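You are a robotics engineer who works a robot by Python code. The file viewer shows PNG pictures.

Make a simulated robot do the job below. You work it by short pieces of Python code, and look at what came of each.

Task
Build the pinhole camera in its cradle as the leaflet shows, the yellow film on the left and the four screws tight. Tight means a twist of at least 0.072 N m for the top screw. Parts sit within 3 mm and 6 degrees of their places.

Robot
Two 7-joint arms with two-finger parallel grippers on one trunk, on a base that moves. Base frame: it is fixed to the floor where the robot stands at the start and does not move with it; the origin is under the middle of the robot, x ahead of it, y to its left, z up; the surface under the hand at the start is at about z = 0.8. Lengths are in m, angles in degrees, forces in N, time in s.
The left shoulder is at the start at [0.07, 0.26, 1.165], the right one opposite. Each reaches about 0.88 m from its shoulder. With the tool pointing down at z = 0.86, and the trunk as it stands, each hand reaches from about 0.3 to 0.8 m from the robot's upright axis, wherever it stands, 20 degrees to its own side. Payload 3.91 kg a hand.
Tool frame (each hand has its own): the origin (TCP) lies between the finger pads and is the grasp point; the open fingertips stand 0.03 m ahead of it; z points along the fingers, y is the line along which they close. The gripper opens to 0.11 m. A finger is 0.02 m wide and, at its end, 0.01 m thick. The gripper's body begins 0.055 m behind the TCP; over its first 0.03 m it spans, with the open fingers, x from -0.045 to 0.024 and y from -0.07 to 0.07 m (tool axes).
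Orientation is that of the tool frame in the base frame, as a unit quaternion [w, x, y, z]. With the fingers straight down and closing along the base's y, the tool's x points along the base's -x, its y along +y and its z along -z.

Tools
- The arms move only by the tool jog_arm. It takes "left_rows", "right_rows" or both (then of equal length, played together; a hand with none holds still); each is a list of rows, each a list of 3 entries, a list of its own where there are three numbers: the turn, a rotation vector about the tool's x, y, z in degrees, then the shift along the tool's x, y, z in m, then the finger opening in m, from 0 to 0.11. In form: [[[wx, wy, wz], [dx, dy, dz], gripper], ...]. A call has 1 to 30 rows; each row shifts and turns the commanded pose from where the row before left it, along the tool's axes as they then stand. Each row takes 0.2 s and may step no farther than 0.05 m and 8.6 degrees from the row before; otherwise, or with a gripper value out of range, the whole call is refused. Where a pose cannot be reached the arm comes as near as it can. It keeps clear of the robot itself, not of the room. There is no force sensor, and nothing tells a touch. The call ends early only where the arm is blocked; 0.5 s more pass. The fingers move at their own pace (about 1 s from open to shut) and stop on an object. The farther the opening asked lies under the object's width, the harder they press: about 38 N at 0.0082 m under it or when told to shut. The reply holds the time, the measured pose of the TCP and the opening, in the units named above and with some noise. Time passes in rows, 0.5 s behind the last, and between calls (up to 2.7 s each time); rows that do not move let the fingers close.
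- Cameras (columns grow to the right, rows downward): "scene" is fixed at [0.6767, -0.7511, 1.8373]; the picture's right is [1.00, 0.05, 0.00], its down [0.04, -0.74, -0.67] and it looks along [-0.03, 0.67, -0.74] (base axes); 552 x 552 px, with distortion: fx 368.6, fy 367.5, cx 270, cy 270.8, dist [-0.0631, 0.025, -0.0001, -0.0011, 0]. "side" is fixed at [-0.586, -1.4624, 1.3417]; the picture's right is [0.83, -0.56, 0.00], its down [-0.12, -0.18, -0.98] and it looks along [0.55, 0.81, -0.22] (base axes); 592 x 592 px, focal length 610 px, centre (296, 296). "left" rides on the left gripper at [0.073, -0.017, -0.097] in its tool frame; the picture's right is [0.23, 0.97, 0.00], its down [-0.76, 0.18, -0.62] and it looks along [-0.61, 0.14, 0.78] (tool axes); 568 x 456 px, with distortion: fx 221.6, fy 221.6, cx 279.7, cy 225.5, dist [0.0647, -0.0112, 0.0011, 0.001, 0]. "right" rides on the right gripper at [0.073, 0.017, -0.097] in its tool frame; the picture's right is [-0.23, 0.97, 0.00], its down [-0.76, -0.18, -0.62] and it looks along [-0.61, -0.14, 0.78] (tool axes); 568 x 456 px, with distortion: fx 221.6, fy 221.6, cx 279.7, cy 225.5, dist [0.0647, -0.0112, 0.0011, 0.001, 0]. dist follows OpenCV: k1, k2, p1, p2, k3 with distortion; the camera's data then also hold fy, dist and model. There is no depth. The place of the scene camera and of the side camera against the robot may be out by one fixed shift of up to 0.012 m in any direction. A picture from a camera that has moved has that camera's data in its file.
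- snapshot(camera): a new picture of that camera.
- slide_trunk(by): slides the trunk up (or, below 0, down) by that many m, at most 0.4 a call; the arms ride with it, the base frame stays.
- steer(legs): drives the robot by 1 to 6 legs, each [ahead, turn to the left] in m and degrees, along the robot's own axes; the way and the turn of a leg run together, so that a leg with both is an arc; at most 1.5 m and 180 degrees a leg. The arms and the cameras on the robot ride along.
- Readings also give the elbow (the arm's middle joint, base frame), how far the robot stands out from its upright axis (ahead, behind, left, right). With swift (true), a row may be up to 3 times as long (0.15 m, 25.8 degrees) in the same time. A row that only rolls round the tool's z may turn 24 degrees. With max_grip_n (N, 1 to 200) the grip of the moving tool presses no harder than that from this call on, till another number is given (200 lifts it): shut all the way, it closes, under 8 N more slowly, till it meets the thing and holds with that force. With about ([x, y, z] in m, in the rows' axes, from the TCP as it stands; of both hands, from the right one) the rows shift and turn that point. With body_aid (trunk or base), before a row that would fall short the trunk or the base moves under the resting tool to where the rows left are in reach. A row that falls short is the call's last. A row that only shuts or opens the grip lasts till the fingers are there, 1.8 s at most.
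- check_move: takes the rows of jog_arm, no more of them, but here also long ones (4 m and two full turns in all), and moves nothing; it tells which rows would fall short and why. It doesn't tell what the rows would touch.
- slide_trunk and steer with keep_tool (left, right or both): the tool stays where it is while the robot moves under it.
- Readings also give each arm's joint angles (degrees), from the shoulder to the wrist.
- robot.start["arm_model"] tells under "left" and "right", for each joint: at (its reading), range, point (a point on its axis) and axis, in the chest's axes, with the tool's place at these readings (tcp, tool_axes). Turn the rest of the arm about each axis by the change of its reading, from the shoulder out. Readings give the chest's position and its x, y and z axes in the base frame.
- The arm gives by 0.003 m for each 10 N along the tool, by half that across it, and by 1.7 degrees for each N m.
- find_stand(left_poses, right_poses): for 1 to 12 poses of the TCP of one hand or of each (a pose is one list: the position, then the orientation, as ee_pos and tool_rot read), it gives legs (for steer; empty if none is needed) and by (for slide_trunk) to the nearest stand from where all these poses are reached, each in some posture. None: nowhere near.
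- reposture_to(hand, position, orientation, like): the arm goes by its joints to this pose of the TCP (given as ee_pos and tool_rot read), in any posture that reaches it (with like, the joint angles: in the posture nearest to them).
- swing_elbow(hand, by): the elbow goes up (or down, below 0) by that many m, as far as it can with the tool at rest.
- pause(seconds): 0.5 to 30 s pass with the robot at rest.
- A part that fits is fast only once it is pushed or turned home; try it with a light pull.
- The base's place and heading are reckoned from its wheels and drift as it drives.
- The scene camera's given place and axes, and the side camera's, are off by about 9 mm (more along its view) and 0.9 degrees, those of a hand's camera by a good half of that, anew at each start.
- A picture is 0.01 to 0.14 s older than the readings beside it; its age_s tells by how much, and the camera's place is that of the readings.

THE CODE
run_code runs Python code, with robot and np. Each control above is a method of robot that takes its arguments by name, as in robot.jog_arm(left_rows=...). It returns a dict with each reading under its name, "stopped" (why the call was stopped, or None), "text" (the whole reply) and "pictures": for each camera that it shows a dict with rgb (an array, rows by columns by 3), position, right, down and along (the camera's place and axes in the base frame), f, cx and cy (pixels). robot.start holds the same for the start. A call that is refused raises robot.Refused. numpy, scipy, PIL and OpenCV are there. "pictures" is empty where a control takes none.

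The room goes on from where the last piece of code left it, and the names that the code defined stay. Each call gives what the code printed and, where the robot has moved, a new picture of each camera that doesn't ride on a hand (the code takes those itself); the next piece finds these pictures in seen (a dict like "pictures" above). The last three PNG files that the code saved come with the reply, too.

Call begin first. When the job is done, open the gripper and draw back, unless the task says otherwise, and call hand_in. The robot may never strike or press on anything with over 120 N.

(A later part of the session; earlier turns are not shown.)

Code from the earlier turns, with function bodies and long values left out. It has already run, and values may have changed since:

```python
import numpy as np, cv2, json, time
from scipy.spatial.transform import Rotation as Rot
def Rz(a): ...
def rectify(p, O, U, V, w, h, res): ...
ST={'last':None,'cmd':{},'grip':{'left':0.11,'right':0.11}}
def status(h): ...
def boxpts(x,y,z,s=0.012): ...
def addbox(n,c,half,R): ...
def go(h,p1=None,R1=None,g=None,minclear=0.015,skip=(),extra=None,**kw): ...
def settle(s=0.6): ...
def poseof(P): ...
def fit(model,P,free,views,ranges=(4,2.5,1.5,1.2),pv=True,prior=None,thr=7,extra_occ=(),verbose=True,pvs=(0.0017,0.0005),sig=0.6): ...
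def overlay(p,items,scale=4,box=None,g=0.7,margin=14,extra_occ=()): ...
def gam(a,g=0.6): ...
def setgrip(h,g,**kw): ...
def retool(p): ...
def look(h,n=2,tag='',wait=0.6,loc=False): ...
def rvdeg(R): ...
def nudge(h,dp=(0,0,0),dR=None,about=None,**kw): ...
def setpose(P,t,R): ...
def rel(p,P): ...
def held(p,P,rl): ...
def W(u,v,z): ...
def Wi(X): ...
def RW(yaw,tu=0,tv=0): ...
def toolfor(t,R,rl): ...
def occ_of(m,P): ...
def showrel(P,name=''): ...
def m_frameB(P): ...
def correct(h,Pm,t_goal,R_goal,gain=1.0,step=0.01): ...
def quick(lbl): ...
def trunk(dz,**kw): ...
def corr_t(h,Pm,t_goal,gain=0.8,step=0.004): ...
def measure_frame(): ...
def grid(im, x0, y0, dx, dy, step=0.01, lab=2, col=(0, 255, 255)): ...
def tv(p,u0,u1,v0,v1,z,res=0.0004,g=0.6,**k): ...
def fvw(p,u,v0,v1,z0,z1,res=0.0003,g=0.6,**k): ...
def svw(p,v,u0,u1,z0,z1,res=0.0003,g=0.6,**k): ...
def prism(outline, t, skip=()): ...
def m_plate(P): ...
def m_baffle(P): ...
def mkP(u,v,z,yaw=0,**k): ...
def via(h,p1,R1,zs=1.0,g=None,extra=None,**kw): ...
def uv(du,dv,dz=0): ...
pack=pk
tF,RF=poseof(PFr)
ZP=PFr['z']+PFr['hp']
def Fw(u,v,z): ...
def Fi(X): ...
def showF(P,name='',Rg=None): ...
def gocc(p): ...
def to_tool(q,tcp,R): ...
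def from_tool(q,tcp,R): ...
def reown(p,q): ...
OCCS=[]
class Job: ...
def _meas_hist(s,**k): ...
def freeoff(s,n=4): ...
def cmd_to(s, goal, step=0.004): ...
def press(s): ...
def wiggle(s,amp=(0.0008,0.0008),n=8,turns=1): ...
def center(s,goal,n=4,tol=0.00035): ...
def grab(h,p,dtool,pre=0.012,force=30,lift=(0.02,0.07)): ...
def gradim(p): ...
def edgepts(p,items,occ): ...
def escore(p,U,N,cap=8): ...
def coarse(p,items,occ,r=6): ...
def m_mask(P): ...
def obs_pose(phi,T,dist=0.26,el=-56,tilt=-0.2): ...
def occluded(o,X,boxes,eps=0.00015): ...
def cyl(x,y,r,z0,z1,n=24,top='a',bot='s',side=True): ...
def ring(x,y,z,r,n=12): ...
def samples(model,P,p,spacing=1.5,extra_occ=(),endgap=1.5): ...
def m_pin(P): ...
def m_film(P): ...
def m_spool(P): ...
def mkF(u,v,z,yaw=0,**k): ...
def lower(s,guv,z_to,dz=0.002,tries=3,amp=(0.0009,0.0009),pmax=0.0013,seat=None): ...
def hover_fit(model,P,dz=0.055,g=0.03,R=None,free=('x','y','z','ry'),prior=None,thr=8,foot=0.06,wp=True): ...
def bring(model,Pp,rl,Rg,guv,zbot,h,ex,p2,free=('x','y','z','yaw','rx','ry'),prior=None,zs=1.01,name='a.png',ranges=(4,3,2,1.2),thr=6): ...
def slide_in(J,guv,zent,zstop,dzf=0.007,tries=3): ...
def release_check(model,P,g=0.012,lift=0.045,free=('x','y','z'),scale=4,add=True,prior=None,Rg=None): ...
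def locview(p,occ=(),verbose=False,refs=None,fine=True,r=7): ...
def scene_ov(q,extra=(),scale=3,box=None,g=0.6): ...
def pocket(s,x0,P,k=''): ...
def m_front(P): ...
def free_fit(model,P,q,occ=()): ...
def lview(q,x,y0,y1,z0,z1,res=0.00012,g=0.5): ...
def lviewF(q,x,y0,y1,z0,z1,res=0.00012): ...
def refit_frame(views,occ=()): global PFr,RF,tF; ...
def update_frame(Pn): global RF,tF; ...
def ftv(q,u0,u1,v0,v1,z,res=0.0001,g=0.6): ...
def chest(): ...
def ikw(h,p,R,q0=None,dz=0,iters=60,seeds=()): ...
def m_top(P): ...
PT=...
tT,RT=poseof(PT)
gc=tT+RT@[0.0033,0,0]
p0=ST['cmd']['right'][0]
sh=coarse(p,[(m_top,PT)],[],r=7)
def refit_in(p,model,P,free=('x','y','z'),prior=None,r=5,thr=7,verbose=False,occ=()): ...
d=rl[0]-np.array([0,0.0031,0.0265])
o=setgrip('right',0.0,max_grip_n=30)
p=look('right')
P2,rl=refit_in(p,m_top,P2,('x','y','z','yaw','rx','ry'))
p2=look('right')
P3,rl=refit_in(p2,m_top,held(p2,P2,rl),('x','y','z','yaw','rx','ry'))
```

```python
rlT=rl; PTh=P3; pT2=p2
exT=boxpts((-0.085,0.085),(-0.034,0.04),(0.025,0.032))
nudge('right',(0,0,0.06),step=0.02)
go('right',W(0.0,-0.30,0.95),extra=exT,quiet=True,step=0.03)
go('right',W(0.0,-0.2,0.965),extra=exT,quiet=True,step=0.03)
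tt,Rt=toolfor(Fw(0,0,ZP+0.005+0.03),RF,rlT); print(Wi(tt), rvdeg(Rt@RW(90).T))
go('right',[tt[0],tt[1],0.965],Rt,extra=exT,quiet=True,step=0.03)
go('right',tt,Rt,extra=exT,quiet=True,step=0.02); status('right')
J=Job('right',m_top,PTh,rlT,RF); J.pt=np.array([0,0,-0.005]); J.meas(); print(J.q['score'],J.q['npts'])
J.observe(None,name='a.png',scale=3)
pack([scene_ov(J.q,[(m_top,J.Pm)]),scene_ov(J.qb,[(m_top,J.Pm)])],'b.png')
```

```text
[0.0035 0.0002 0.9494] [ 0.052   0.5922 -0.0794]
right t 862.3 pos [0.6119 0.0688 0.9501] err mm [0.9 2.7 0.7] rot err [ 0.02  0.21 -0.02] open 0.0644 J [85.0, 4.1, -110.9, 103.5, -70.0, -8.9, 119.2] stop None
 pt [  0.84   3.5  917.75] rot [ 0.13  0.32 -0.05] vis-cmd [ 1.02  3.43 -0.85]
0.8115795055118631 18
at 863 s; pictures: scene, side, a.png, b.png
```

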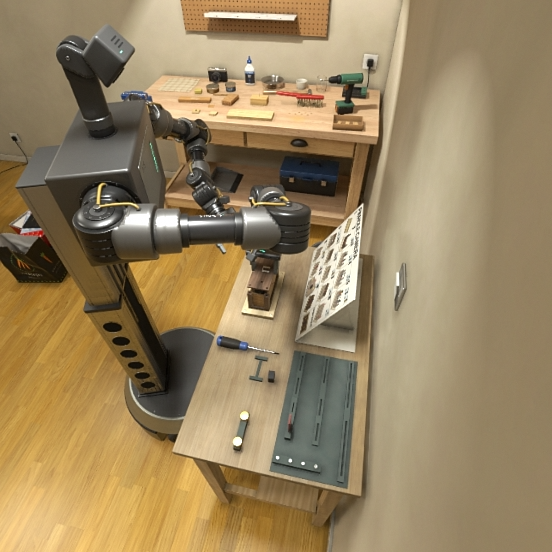

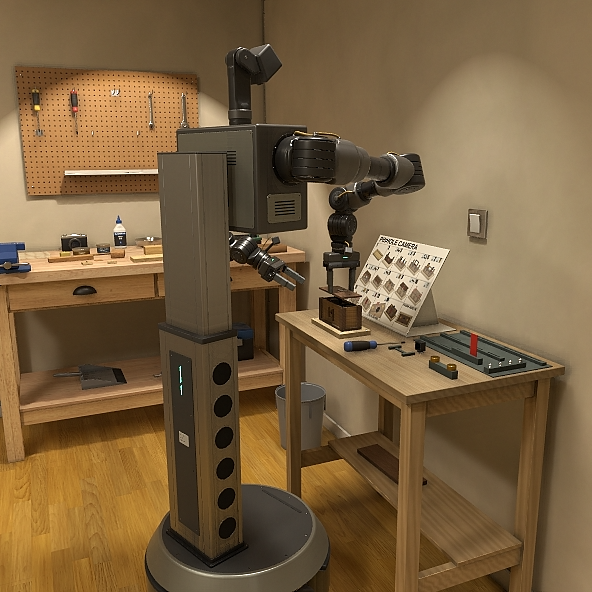

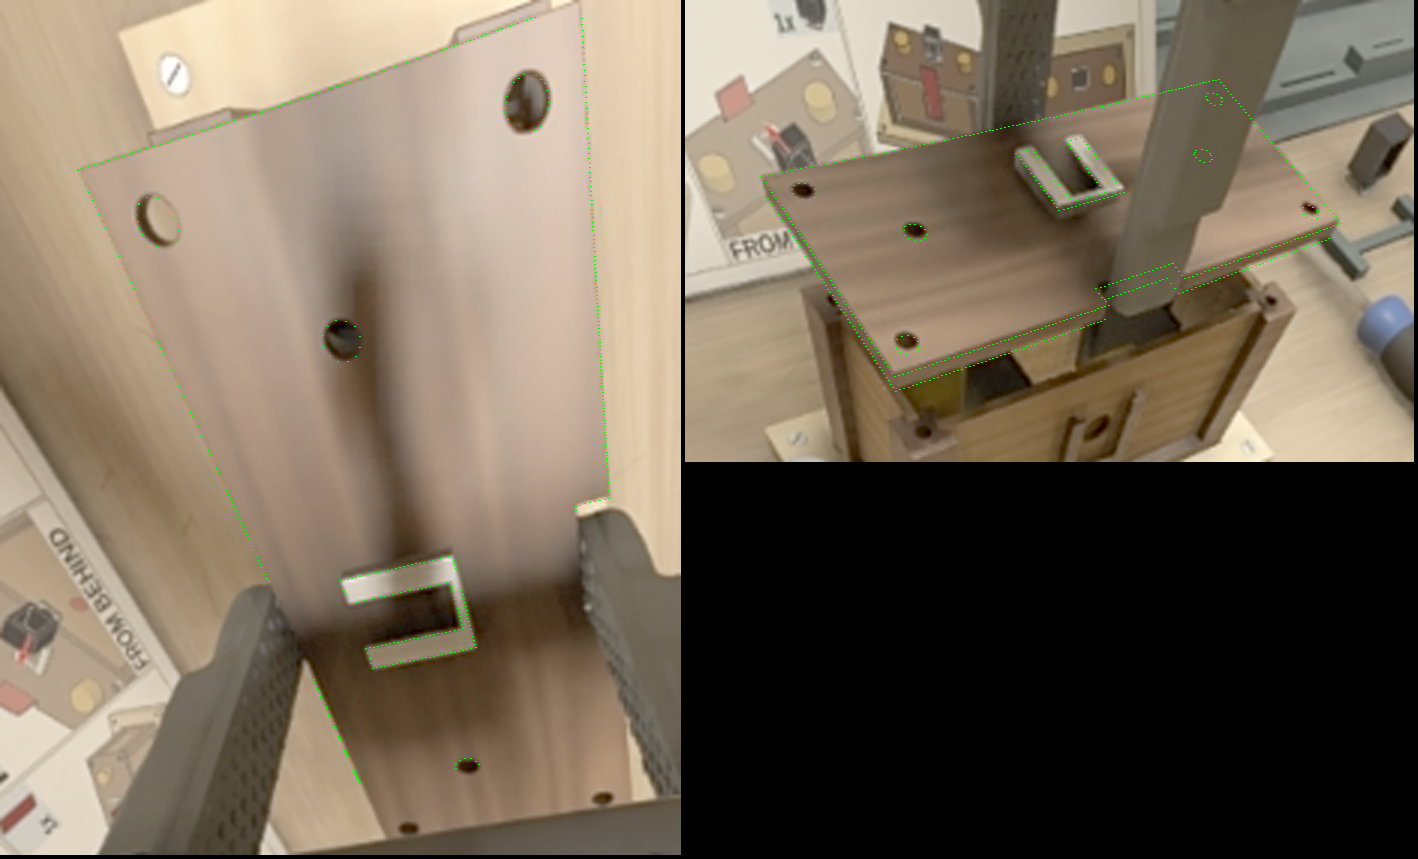

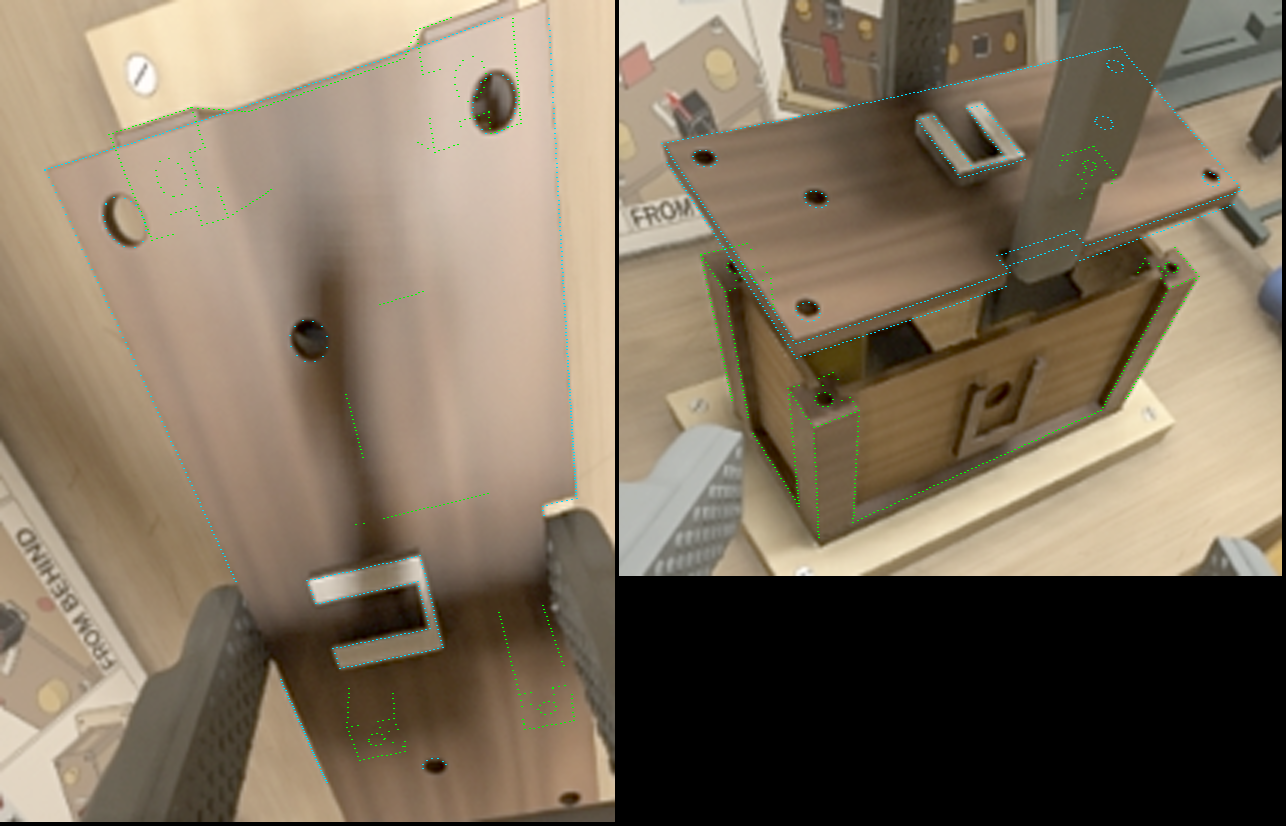

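```python
def measT(J,prior=None,free=('x','y','z','yaw','rx','ry')):
    J.meas(show=True,name='R:')
    b=look('left',wait=0); qb=locview(b,[occ_of(m_top,J.Pm),gocc(J.q)]); J.qb=qb
    P,_=fit(m_top,J.Pm,list(free),[qb],pv=False,extra_occ=[gocc(J.q)],ranges=(3,2,1.5,1),prior=prior or dict(rx=0.3,ry=0.3),verbose=True)
    t,R=poseof(P); e=Fi(t+R@J.pt); r=rvdeg(R@RF.T)@RF; print('L: pt',(e*1000).round(2),'rot',r.round(2),'score',round(qb['score'],2)); J.PL=P
    return e,r
e,r=measT(J)
nudge('right',RF@np.array([-e[0],-e[1],-0.018]),step=0.008)
e,r=measT(J)
nudge('right',RF@np.array([-e[0],-e[1],ZP+0.004-e[2]]),step=0.004)
e,r=measT(J)
pack([scene_ov(J.q,[(m_top,J.Pm)]),scene_ov(J.qb,[(m_top,J.PL)],scale=4)],'b.png')
```

```text
R: pt [  1.32   3.46 916.82] rot [ 0.07  0.41 -0.05] vis-cmd [ 1.54  3.42 -1.79]
fit n [425] med px 0.19
  x=609.21(0.21)  y=70.06(0.19)  z=923.41(0.21)  yaw=-10.24(0.11)  rx=0.07(0.11)  ry=1.11(0.11)
L: pt [  0.98   3.4  918.41] rot [ 0.07  1.11 -0.05] score 0.63
Traceback (most recent call last):
  File "code118", line 9, in <module>
    e,r=measT(J)
        ~~~~~^^^
  File "code118", line 2, in measT
    J.meas(show=True,name='R:')
    ~~~~~~^^^^^^^^^^^^^^^^^^^^^
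  File "code83", line 12, in locview
    U,N,X=edgepts(q,refs,ocA); q['score']=escore(q,U,N,20); q['npts']=len(U)
          ~~~~~~~^^^^^^^^^^^^
ValueError: need at least one array to concatenate
at 865 s; pictures: scene, side
```

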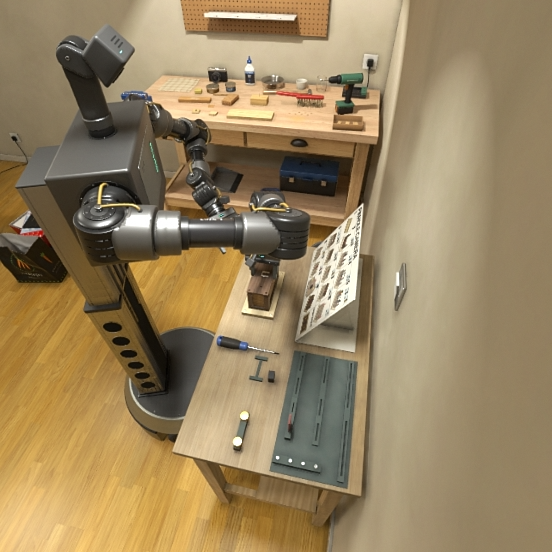

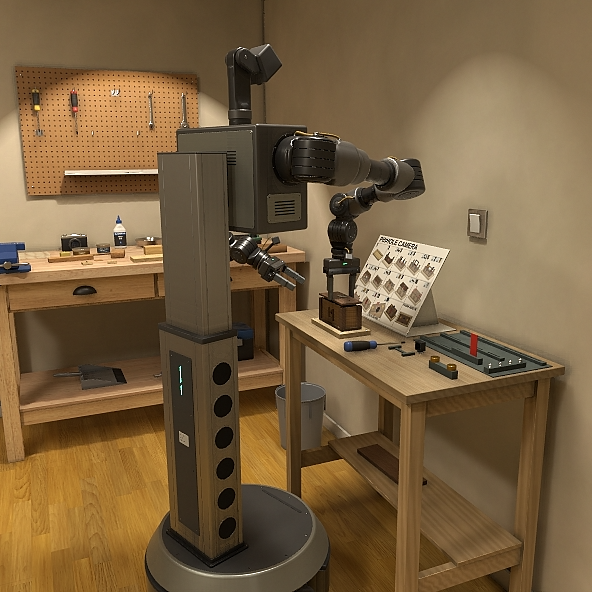

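```python
def measL(J,free=('x','y','z','yaw','rx','ry'),prior=None,wait=0.6,show=True):
    b=look('left',wait=wait); pc,Rc=ST['cmd']['right']
    if getattr(J,'offL',None) is None: J.offL=np.zeros(3)
    a=dict(tcp=pc+J.offL,R=Rc,open=ST['last']['right_opening']); Pm=held(a,J.P,J.rl)
    qb=locview(b,[occ_of(J.model,Pm),gocc(a)]); J.qb=qb
    P,_=fit(J.model,Pm,list(free),[qb],pv=False,extra_occ=[gocc(a)],ranges=(4,3,2,1.5,1),prior=prior or dict(rx=0.5,ry=0.5),verbose=False)
    t,R=poseof(P); J.offL=J.offL+t-poseof(Pm)[0]
    e=Fi(t+R@J.pt); r=rvdeg(R@J.Rg.T)@RF; J.PL=P
    if show: print('L: pt',(e*1000).round(2),'rot',r.round(2),'off',(J.offL@RF*1000).round(2),'score',round(qb['score'],2))
    return e,r
J.offL=RF@np.array([0.001,0.0034,-0.0003])
e,r=measL(J)
nudge('right',(0,0,0),Rot.from_rotvec(RF@np.array([0,-0.8,0]),degrees=True).as_matrix(),about=Fw(*e)-J.offL)
e,r=measL(J)
nudge('right',RF@np.array([-e[0],-e[1],ZP+0.004-e[2]]),step=0.004)
e,r=measL(J); a=look('right',wait=0)
pack([gam(a['rgb']),scene_ov(J.qb,[(m_top,J.PL)],scale=4)],'b.png')
```

```text
L: pt [ -1.4   -2.05 899.09] rot [-0.07  1.03 -0.13] off [-0.33  1.36 -1.49] score 0.62
L: pt [ -0.54  -2.3  899.36] rot [-0.42  0.24 -0.11] off [ 0.53  1.14 -1.22] score 0.64
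L: pt [  0.21   0.01 892.92] rot [-0.39  0.15 -0.07] off [ 0.73  1.14 -0.88] score 0.63
at 869 s; pictures: scene, side, b.png
```

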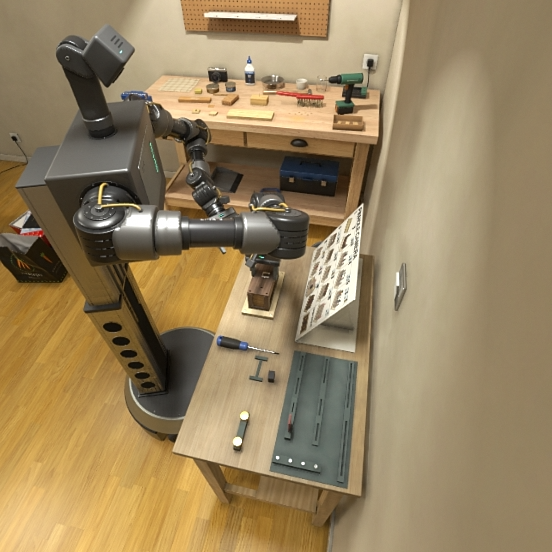

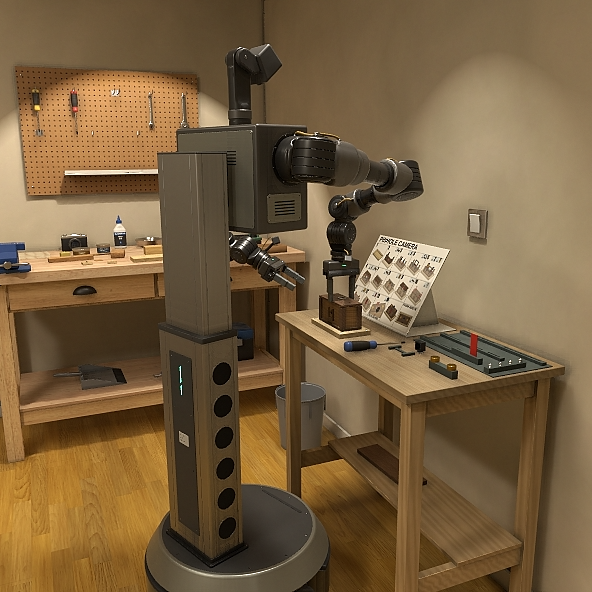

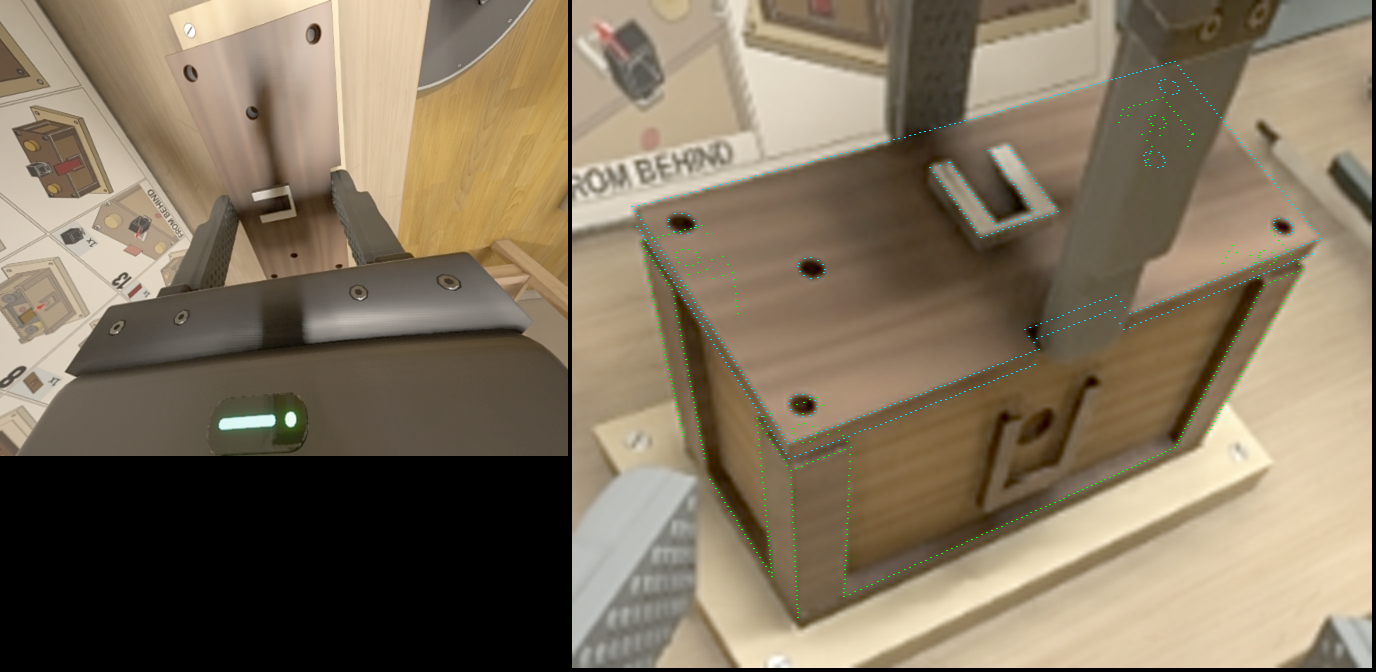

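```python
nudge('right',RF@np.array([-0.5*e[0],-0.5*e[1],ZP+0.0017-e[2]]),step=0.002); e,r=measL(J)
for k in range(3):
    if np.abs(e[:2]).max()<0.00025: break
    nudge('right',RF@np.array([-0.7*e[0],-0.7*e[1],0]),step=0.002); e,r=measL(J)
nudge('right',RF@np.array([0,0,ZP-0.0003-e[2]]),step=0.001); e,r=measL(J)
a=look('right',wait=0)
pack([cv2.resize(gam(a['rgb'])[0:140,150:350],None,fx=4,fy=4,interpolation=cv2.INTER_CUBIC),scene_ov(J.qb,[(m_top,J.PL)],scale=4)],'b.png')
```

```text
L: pt [ -0.66   0.05 890.3 ] rot [-0.14 -0.05 -0.15] off [-0.05  1.17 -0.86] score 0.6
L: pt [  0.07   0.29 890.53] rot [-0.23  0.15 -0.09] off [ 0.24  1.46 -0.63] score 0.63
L: pt [  0.14   0.45 890.32] rot [-0.24  0.08 -0.11] off [ 0.35  1.82 -0.84] score 0.61
L: pt [ -0.47  -0.54 890.14] rot [-0.15  0.04 -0.18] off [-0.17  1.13 -1.03] score 0.61
L: pt [ -0.42  -0.65 890.49] rot [-0.14  0.12 -0.17] off [-0.11  1.03  1.18] score 0.61
at 875 s; pictures: scene, side, b.png
```

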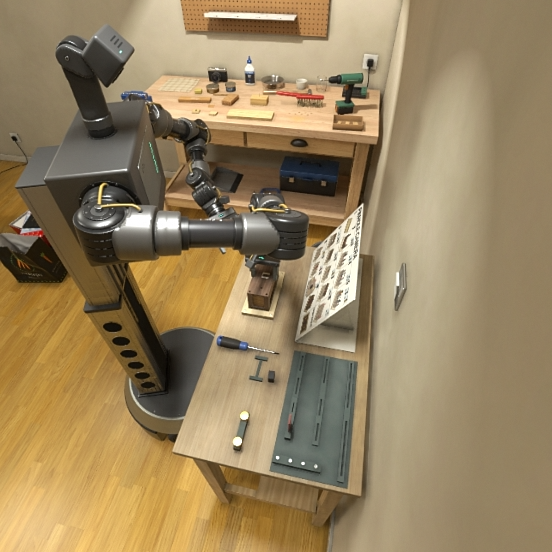

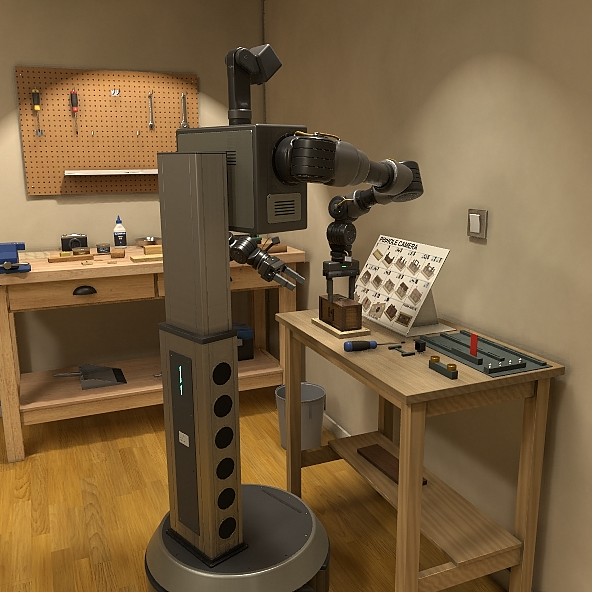

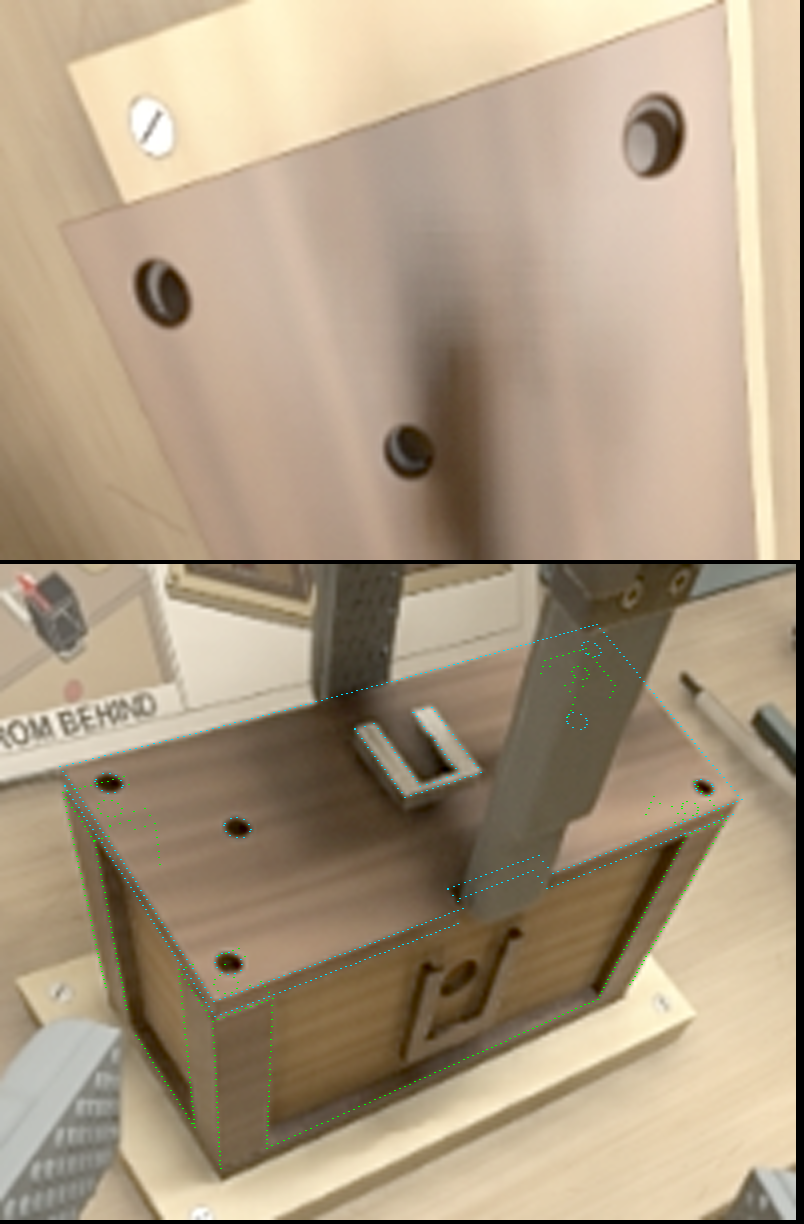

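```python
b=look('left',n=6,wait=0); a_=dict(tcp=ST['cmd']['right'][0]+J.offL,R=ST['cmd']['right'][1],open=0.0644)
qb=locview(b,[occ_of(m_top,J.PL),gocc(a_)])
def frect(q,O,U,V,w,h,res,g=0.55): return gam(rectify(q,Fw(*O),RF@np.array(U,float),RF@np.array(V,float),w,h,res),g)
def ticks(im,z1,res,zs,col=(0,255,0)):
    for z in zs:
        y=int(round((z1-z)/res)); im[y,0:14]=col; im[y,-14:]=col
    return im
res=0.0001
i1=ticks(frect(qb,(-0.0364,0.09,0.903),(0,-1,0),(0,0,-1),0.07,0.03,res),0.903,res,[0.8886,0.8953])
i2=ticks(frect(qb,(-0.0364,-0.02,0.903),(0,-1,0),(0,0,-1),0.07,0.03,res),0.903,res,[0.8886,0.8953])
i3=ticks(frect(qb,(0.04,0.0842,0.903),(-1,0,0),(0,0,-1),0.08,0.03,res),0.903,res,[0.8886,0.8953])
pack([i1,i2,i3,cv2.resize(gam(b['rgb'])[60:200,170:370],None,fx=5,fy=5,interpolation=cv2.INTER_CUBIC)],'a.png')
print([ (m.__name__,round(P['z'],4)) for m,P in OCCS]); print(OCCS[3][1],OCCS[4][1])
```

```text
[('m_baffle', np.float64(0.8875)), ('m_baffle', np.float64(0.8876)), ('m_mask', np.float64(0.8876)), ('m_film', np.float64(0.8843)), ('m_spool', np.float64(0.8848)), ('m_plate', np.float64(0.8884)), ('m_plate', np.float64(0.8883)), ('m_plate', np.float64(0.8887)), ('m_plate', np.float64(0.8888)), ('m_plate', np.float64(0.8863))]
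{'x': np.float64(0.6237968279727376), 'y': np.float64(0.11841836292055333), 'z': np.float64(0.8843094010395102), 'yaw': np.float64(-10.1885263413638), 'rx': np.float64(0.0), 'ry': np.float64(0.0), 'r': 0.0124, 'h': 0.0648, 'hr': 0.00245} {'x': np.float64(0.6042659703874611), 'y': np.float64(0.012004242603017405), 'z': np.float64(0.8847962815463165), 'yaw': np.float64(-10.1885263413638), 'rx': np.float64(0.0), 'ry': np.float64(0.0), 'r': 0.0125, 'h': 0.0648, 'hr': 0.00245, 'rc': 0.0059, 'tf': 0.002}
at 875 s; pictures: a.png
```

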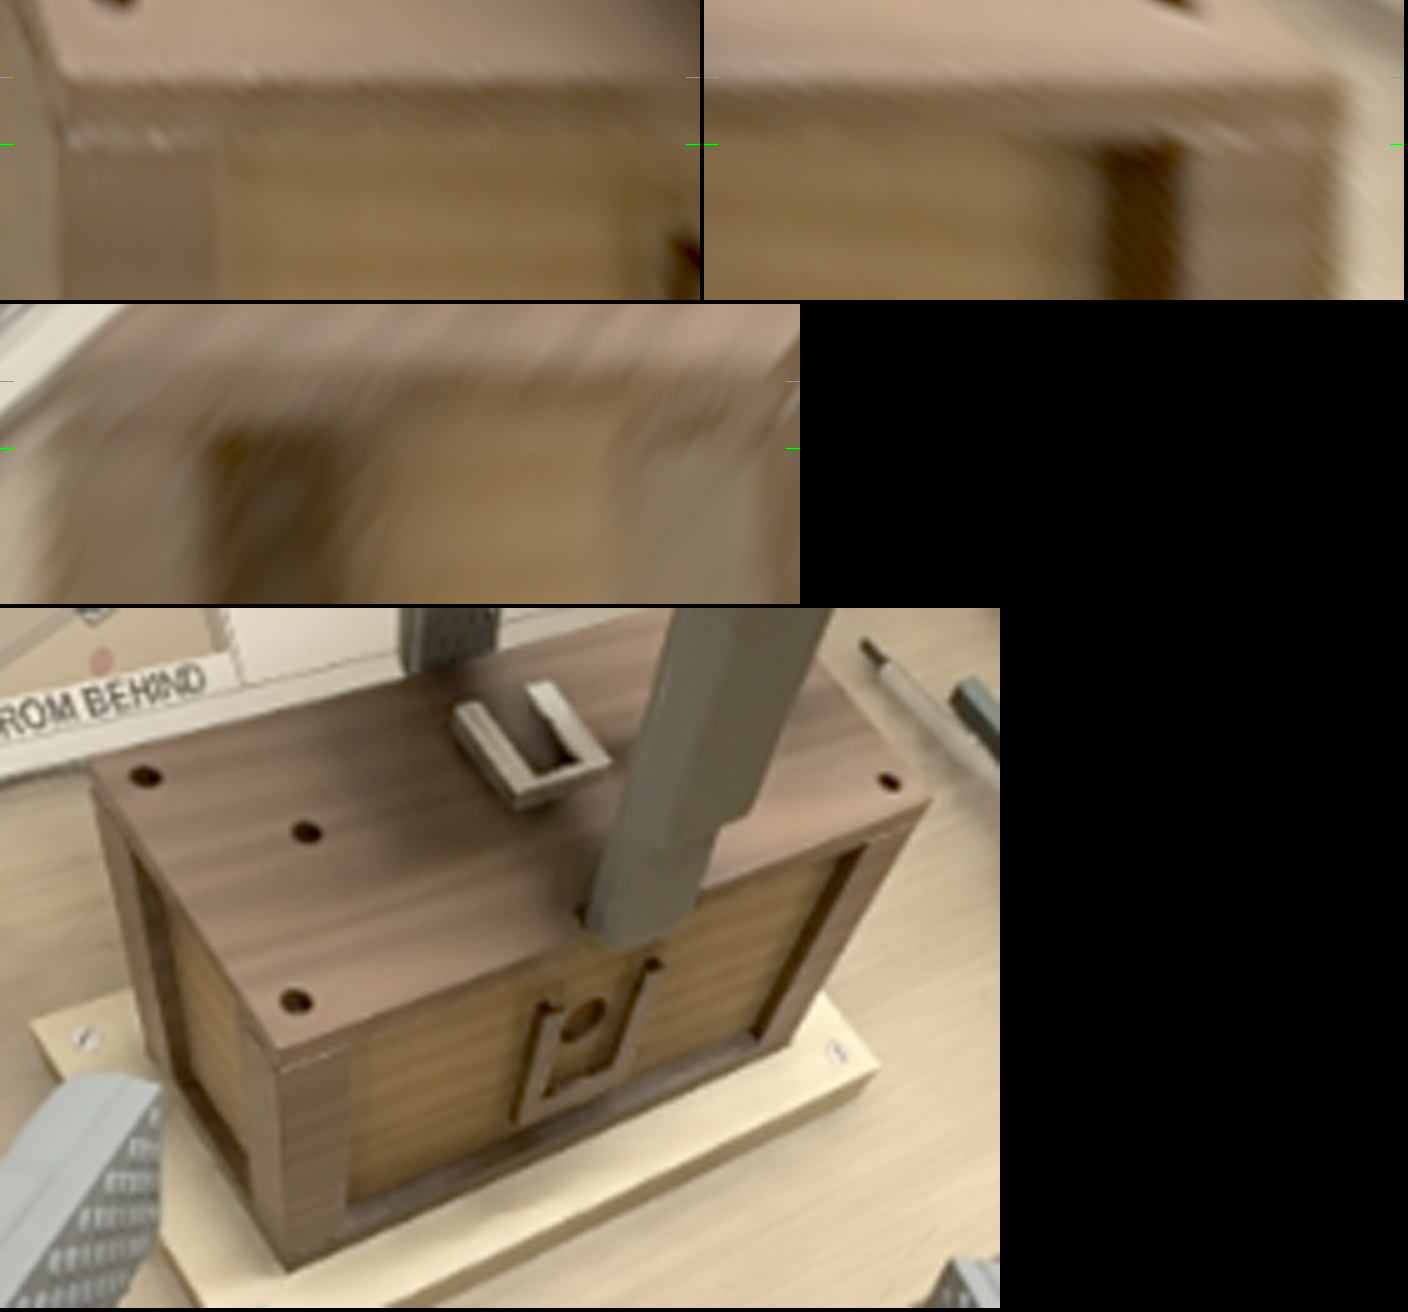

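```python
def holeview(a,P,x,y,z,size=0.011,res=0.00003,g=0.6,rings=()):
    t,R=poseof(P); O=t+R@np.array([x+size/2,y+size/2,z])
    im=gam(rectify(a,O,R@np.array([0,-1.,0]),R@np.array([-1.,0,0]),size,size,res),g).copy()
    c=size/2/res
    for (dx,dy,r,col) in rings:
        for an in np.arange(0,360,6):
            X=int(round(c-(dy+r*np.sin(np.radians(an)))/res)); Y=int(round(c-(dx+r*np.cos(np.radians(an)))/res))
            if 0<=X<im.shape[1]-1 and 0<=Y<im.shape[0]-1: im[Y:Y+2,X:X+2]=col
    return im
a=look('right',n=6,wait=0)
Pa,rla=refit_in(a,m_top,held(a,J.P,J.rl),('x','y','z','yaw','rx','ry'),r=0); print(rla[0]*1000)
G=(0,255,0);C=(0,255,255)
ims=[]
for x,y in[(-0.0283,-0.0761),(0.0283,-0.0761),(0.0062,-0.0542)]:
    ims+=[holeview(a,Pa,x,y,0,rings=[(0,0,0.00305,C)]),holeview(a,Pa,x,y,-0.006,rings=[(0,0,0.00263,G)])]
pack(ims,'a.png')
```

```text
[-0.0102  3.197  25.5482]
at 875 s; pictures: a.png
```

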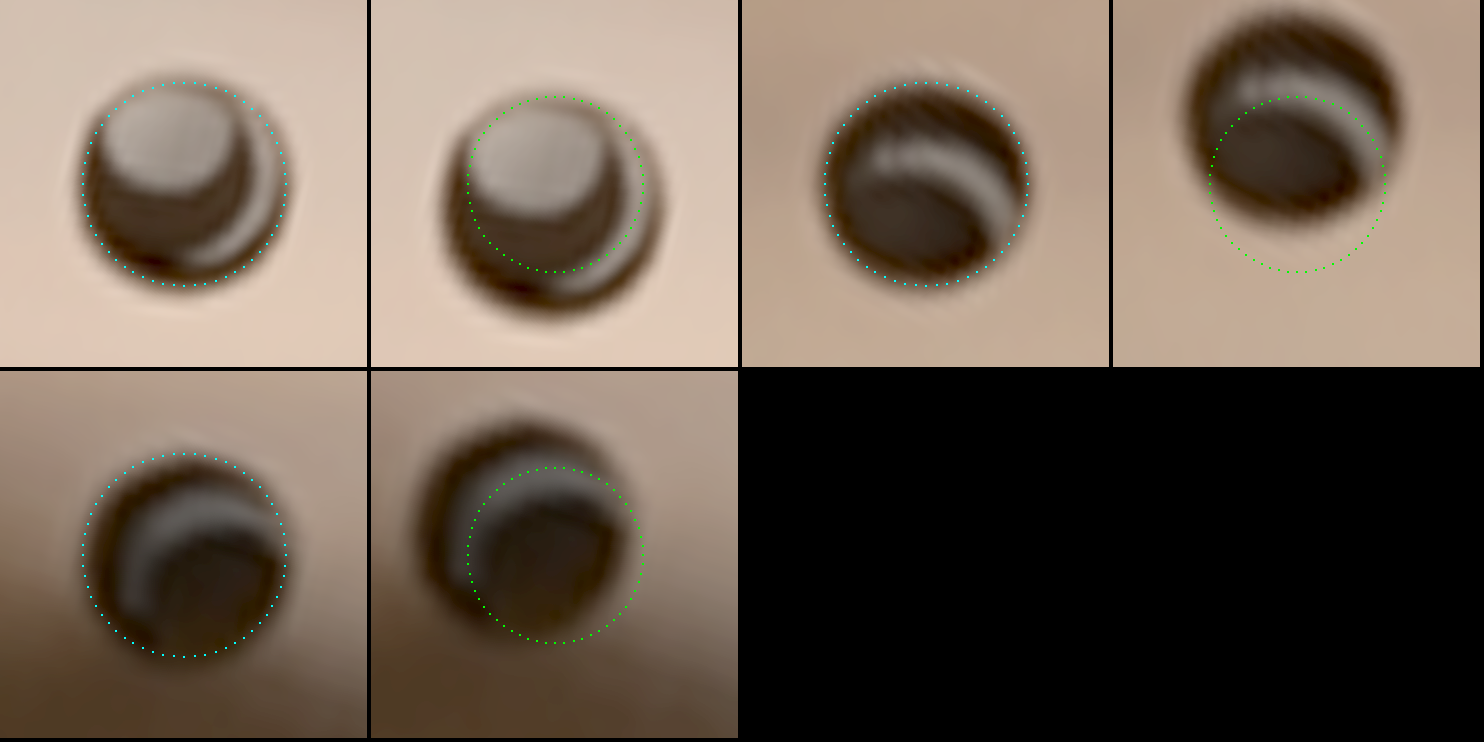

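```python
def holes(n=4):
    a=look('right',n=n,wait=0.5)
    Pa,rla=refit_in(a,m_top,held(a,J.P,J.rl),('x','y','z','yaw','rx','ry'),r=0)
    return [holeview(a,Pa,x,y,-0.006,rings=[(0,0,0.00245,G)]) for x,y in[(-0.0283,-0.0761),(0.0283,-0.0761),(0.0062,-0.0542)]]
nudge('right',(0,0,0.0026),step=0.0015); e,r=measL(J); ims=holes()
nudge('right',RF@np.array([0.0,0.0005,0]),Rz(0.12),step=0.0015); e,r=measL(J); ims+=holes()
pack(ims,'a.png',W=1200)
```

```text
L: pt [ -0.26  -0.48 891.3 ] rot [-0.24  0.11 -0.14] off [ 0.05  1.21 -0.61] score 0.61
L: pt [  0.04  -0.43 891.02] rot [-0.23  0.11 -0.16] off [ 0.36  0.76 -0.88] score 0.61
at 878 s; pictures: scene, side, a.png
```

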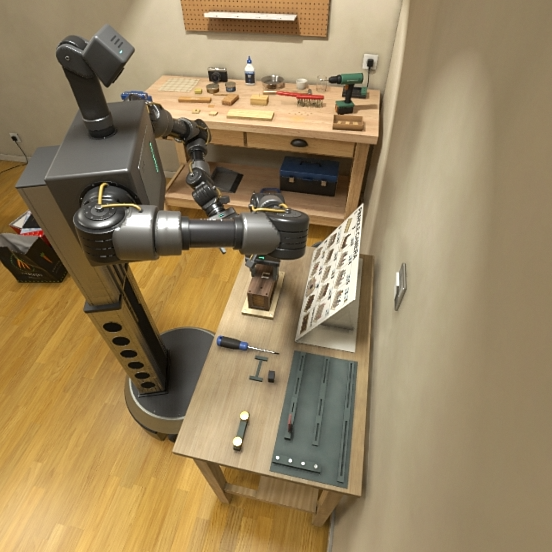

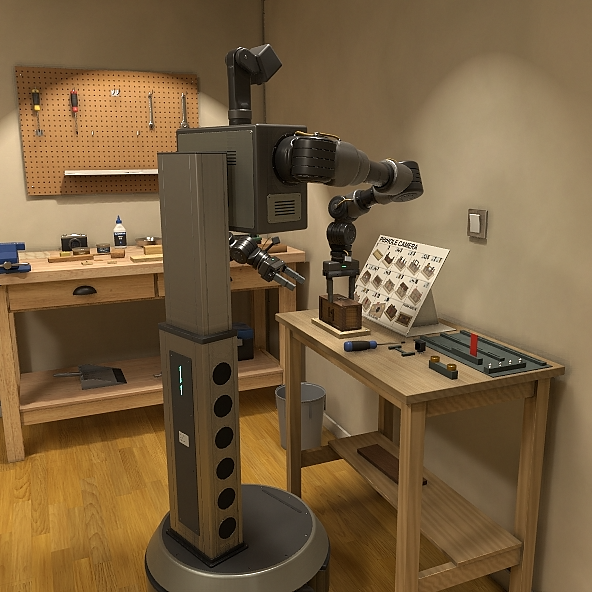

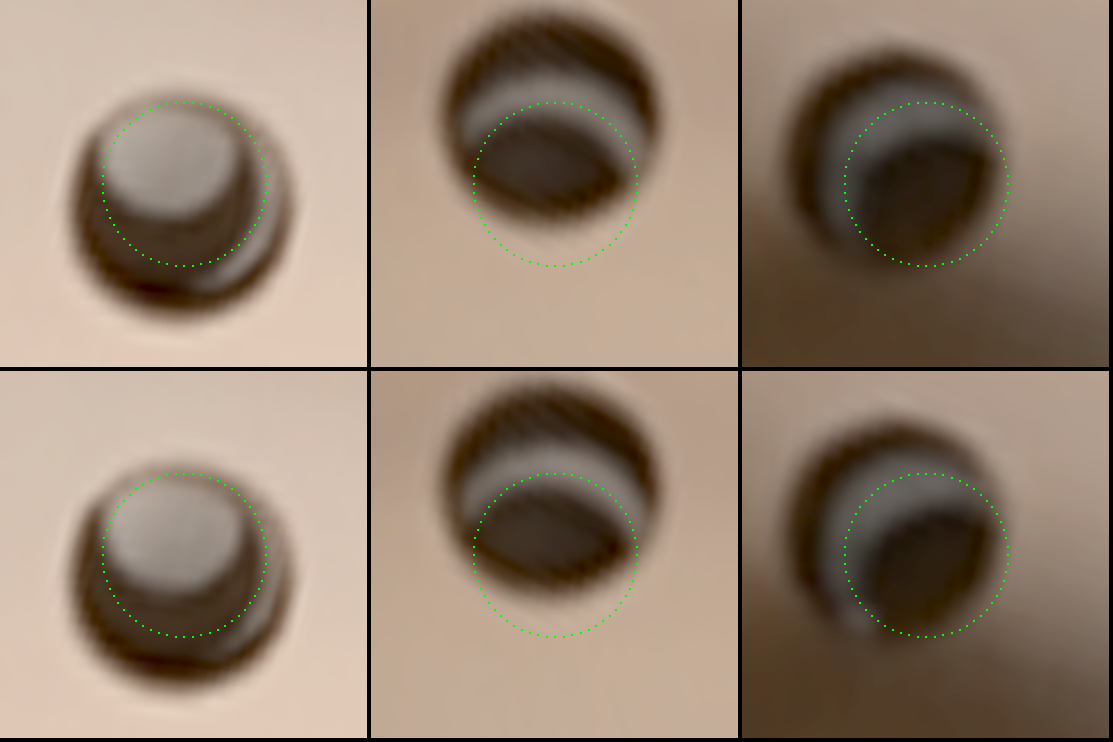

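```python
nudge('right',RF@np.array([-0.0003,0.0003,-0.0013]),step=0.001); e,r=measL(J); ims=holes()
pack(ims,'a.png',W=1200)
```

```text
L: pt [ -0.77  -0.14 890.09] rot [-0.23 -0.06 -0.11] off [-0.17  0.75 -0.52] score 0.62
at 880 s; pictures: scene, side, a.png
```

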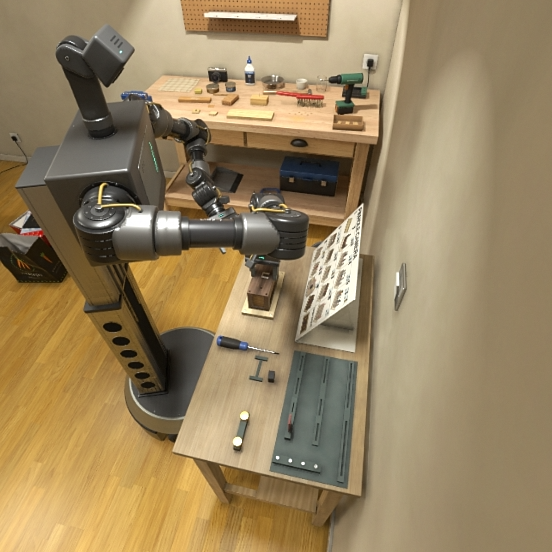

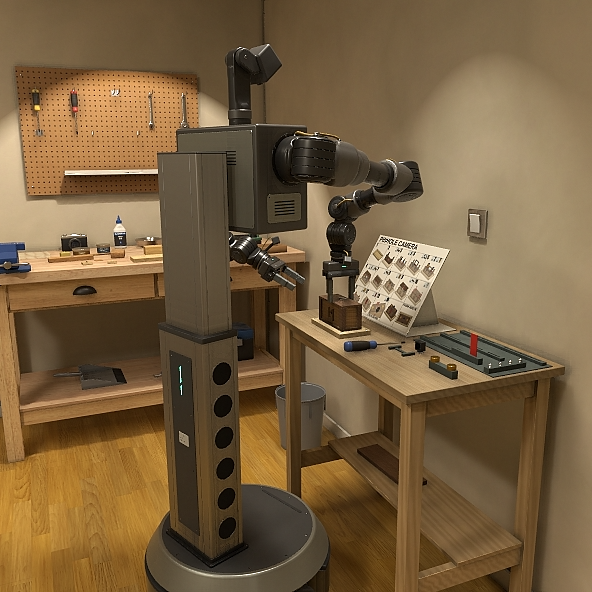

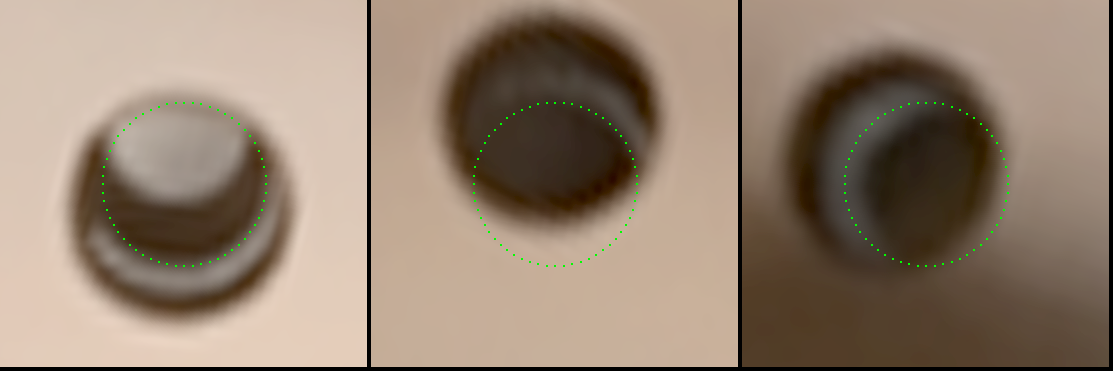

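```python
setgrip('right',0.078); settle(0.5)
nudge('right',(0,0,0.012),step=0.004); nudge('right',(0,0,0.02),step=0.01)
PTop=dict(J.PL); PTop['t']=0.006; PTop=setpose(PTop,Fw(-0.0002,0,ZP+0.006),RF); 
def topcheck(n=4):
    a=look('right',n=n,wait=0.6)
    Pa,rla=refit_in(a,m_top,PTop,('x','y','z','yaw','rx','ry'),r=6,prior=dict(rx=0.3,ry=0.3)); print(Fi(poseof(Pa)[0])*1000)
    return a,Pa,[holeview(a,Pa,x,y,-0.006,rings=[(0,0,0.00245,G)]) for x,y in[(-0.0283,-0.0761),(0.0283,-0.0761),(-0.0283,0.0761),(0.0283,0.0761)]]
a,Pa,ims=topcheck(); aR=a
p0=ST['cmd']['right'][0]
go('right',p0+uv(0,0,0.03),quiet=True,minclear=0.0)
pack(ims+[gam(a['rgb'])],'a.png')
```

```text
[ -1.6536   0.3286 893.932 ]
at 884 s; pictures: scene, side, a.png
```

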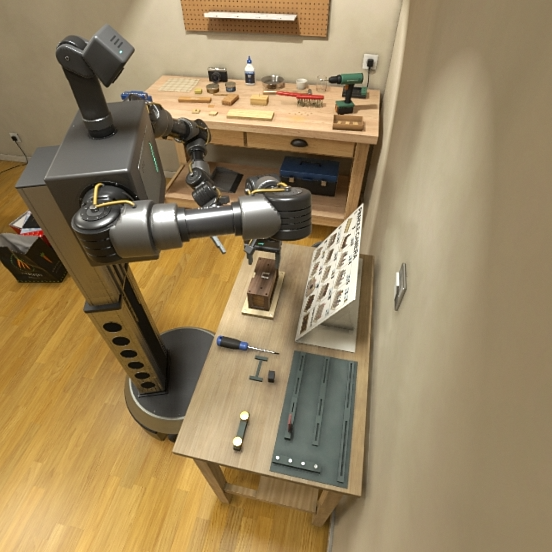

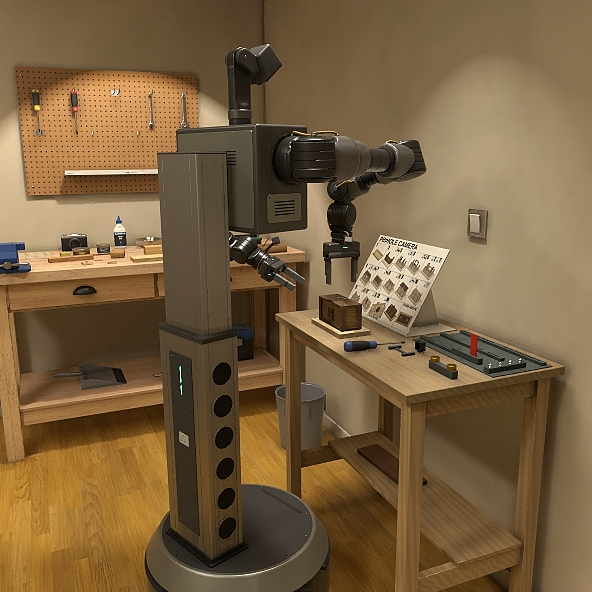

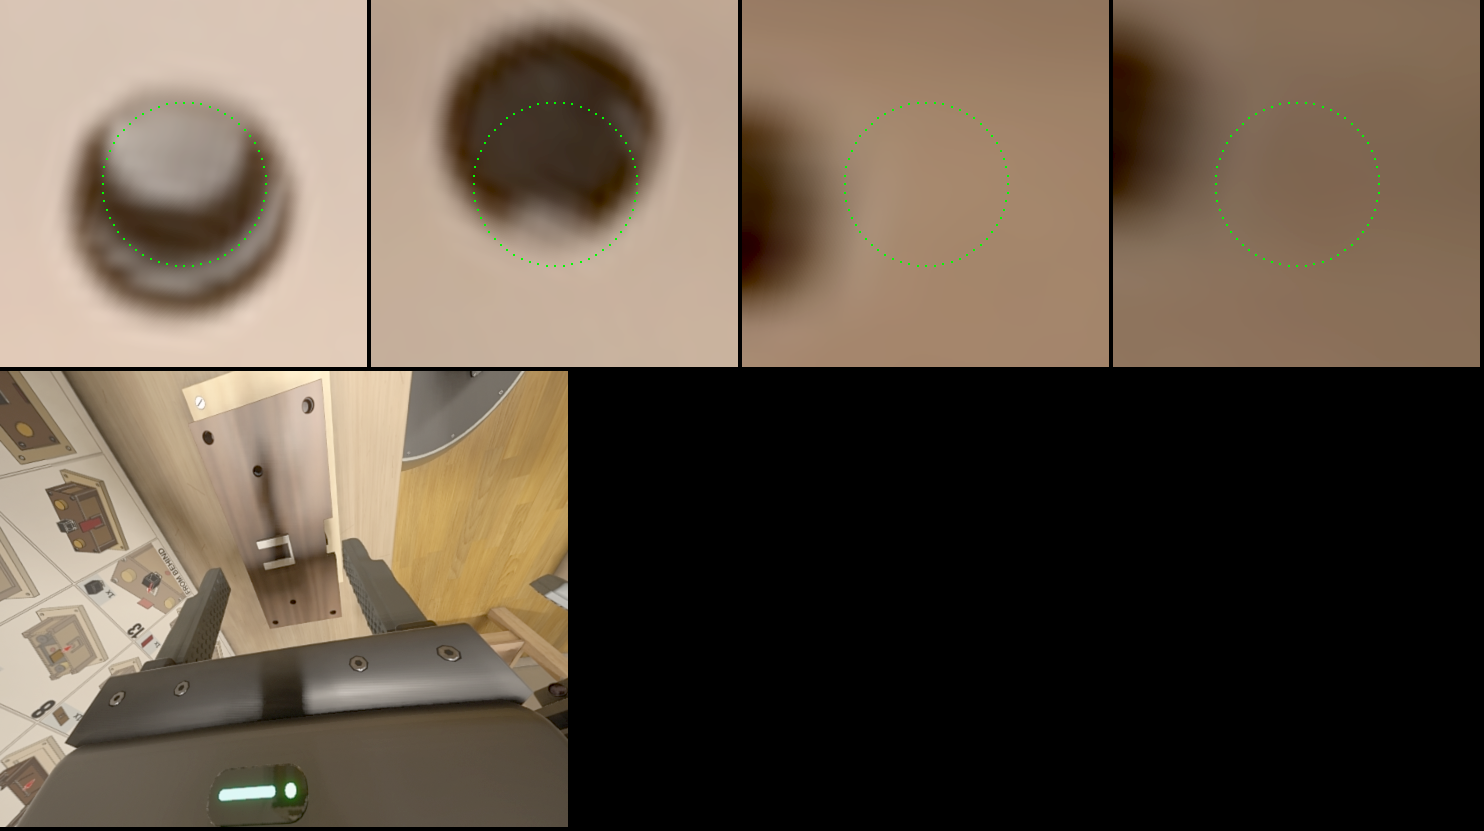

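```python
addbox('frame',Fw(0,0,0.85),(0.037,0.085,0.05),RF)
go('right',W(-0.010,0.003,0.975),RW(180),quiet=True,minclear=0.01)
go('right',W(-0.017,0.003,0.955),RW(270),quiet=True,minclear=0.01)
a,Pa,ims=topcheck(); aL=a
pack(ims[2:]+[holeview(a,Pa,0.0062,0.0542,-0.0105,rings=[(0,0,0.00245,G)]),gam(a['rgb'])],'a.png')
```

```text
[ -0.1134  -0.4396 895.2524]
at 890 s; pictures: scene, side, a.png
```

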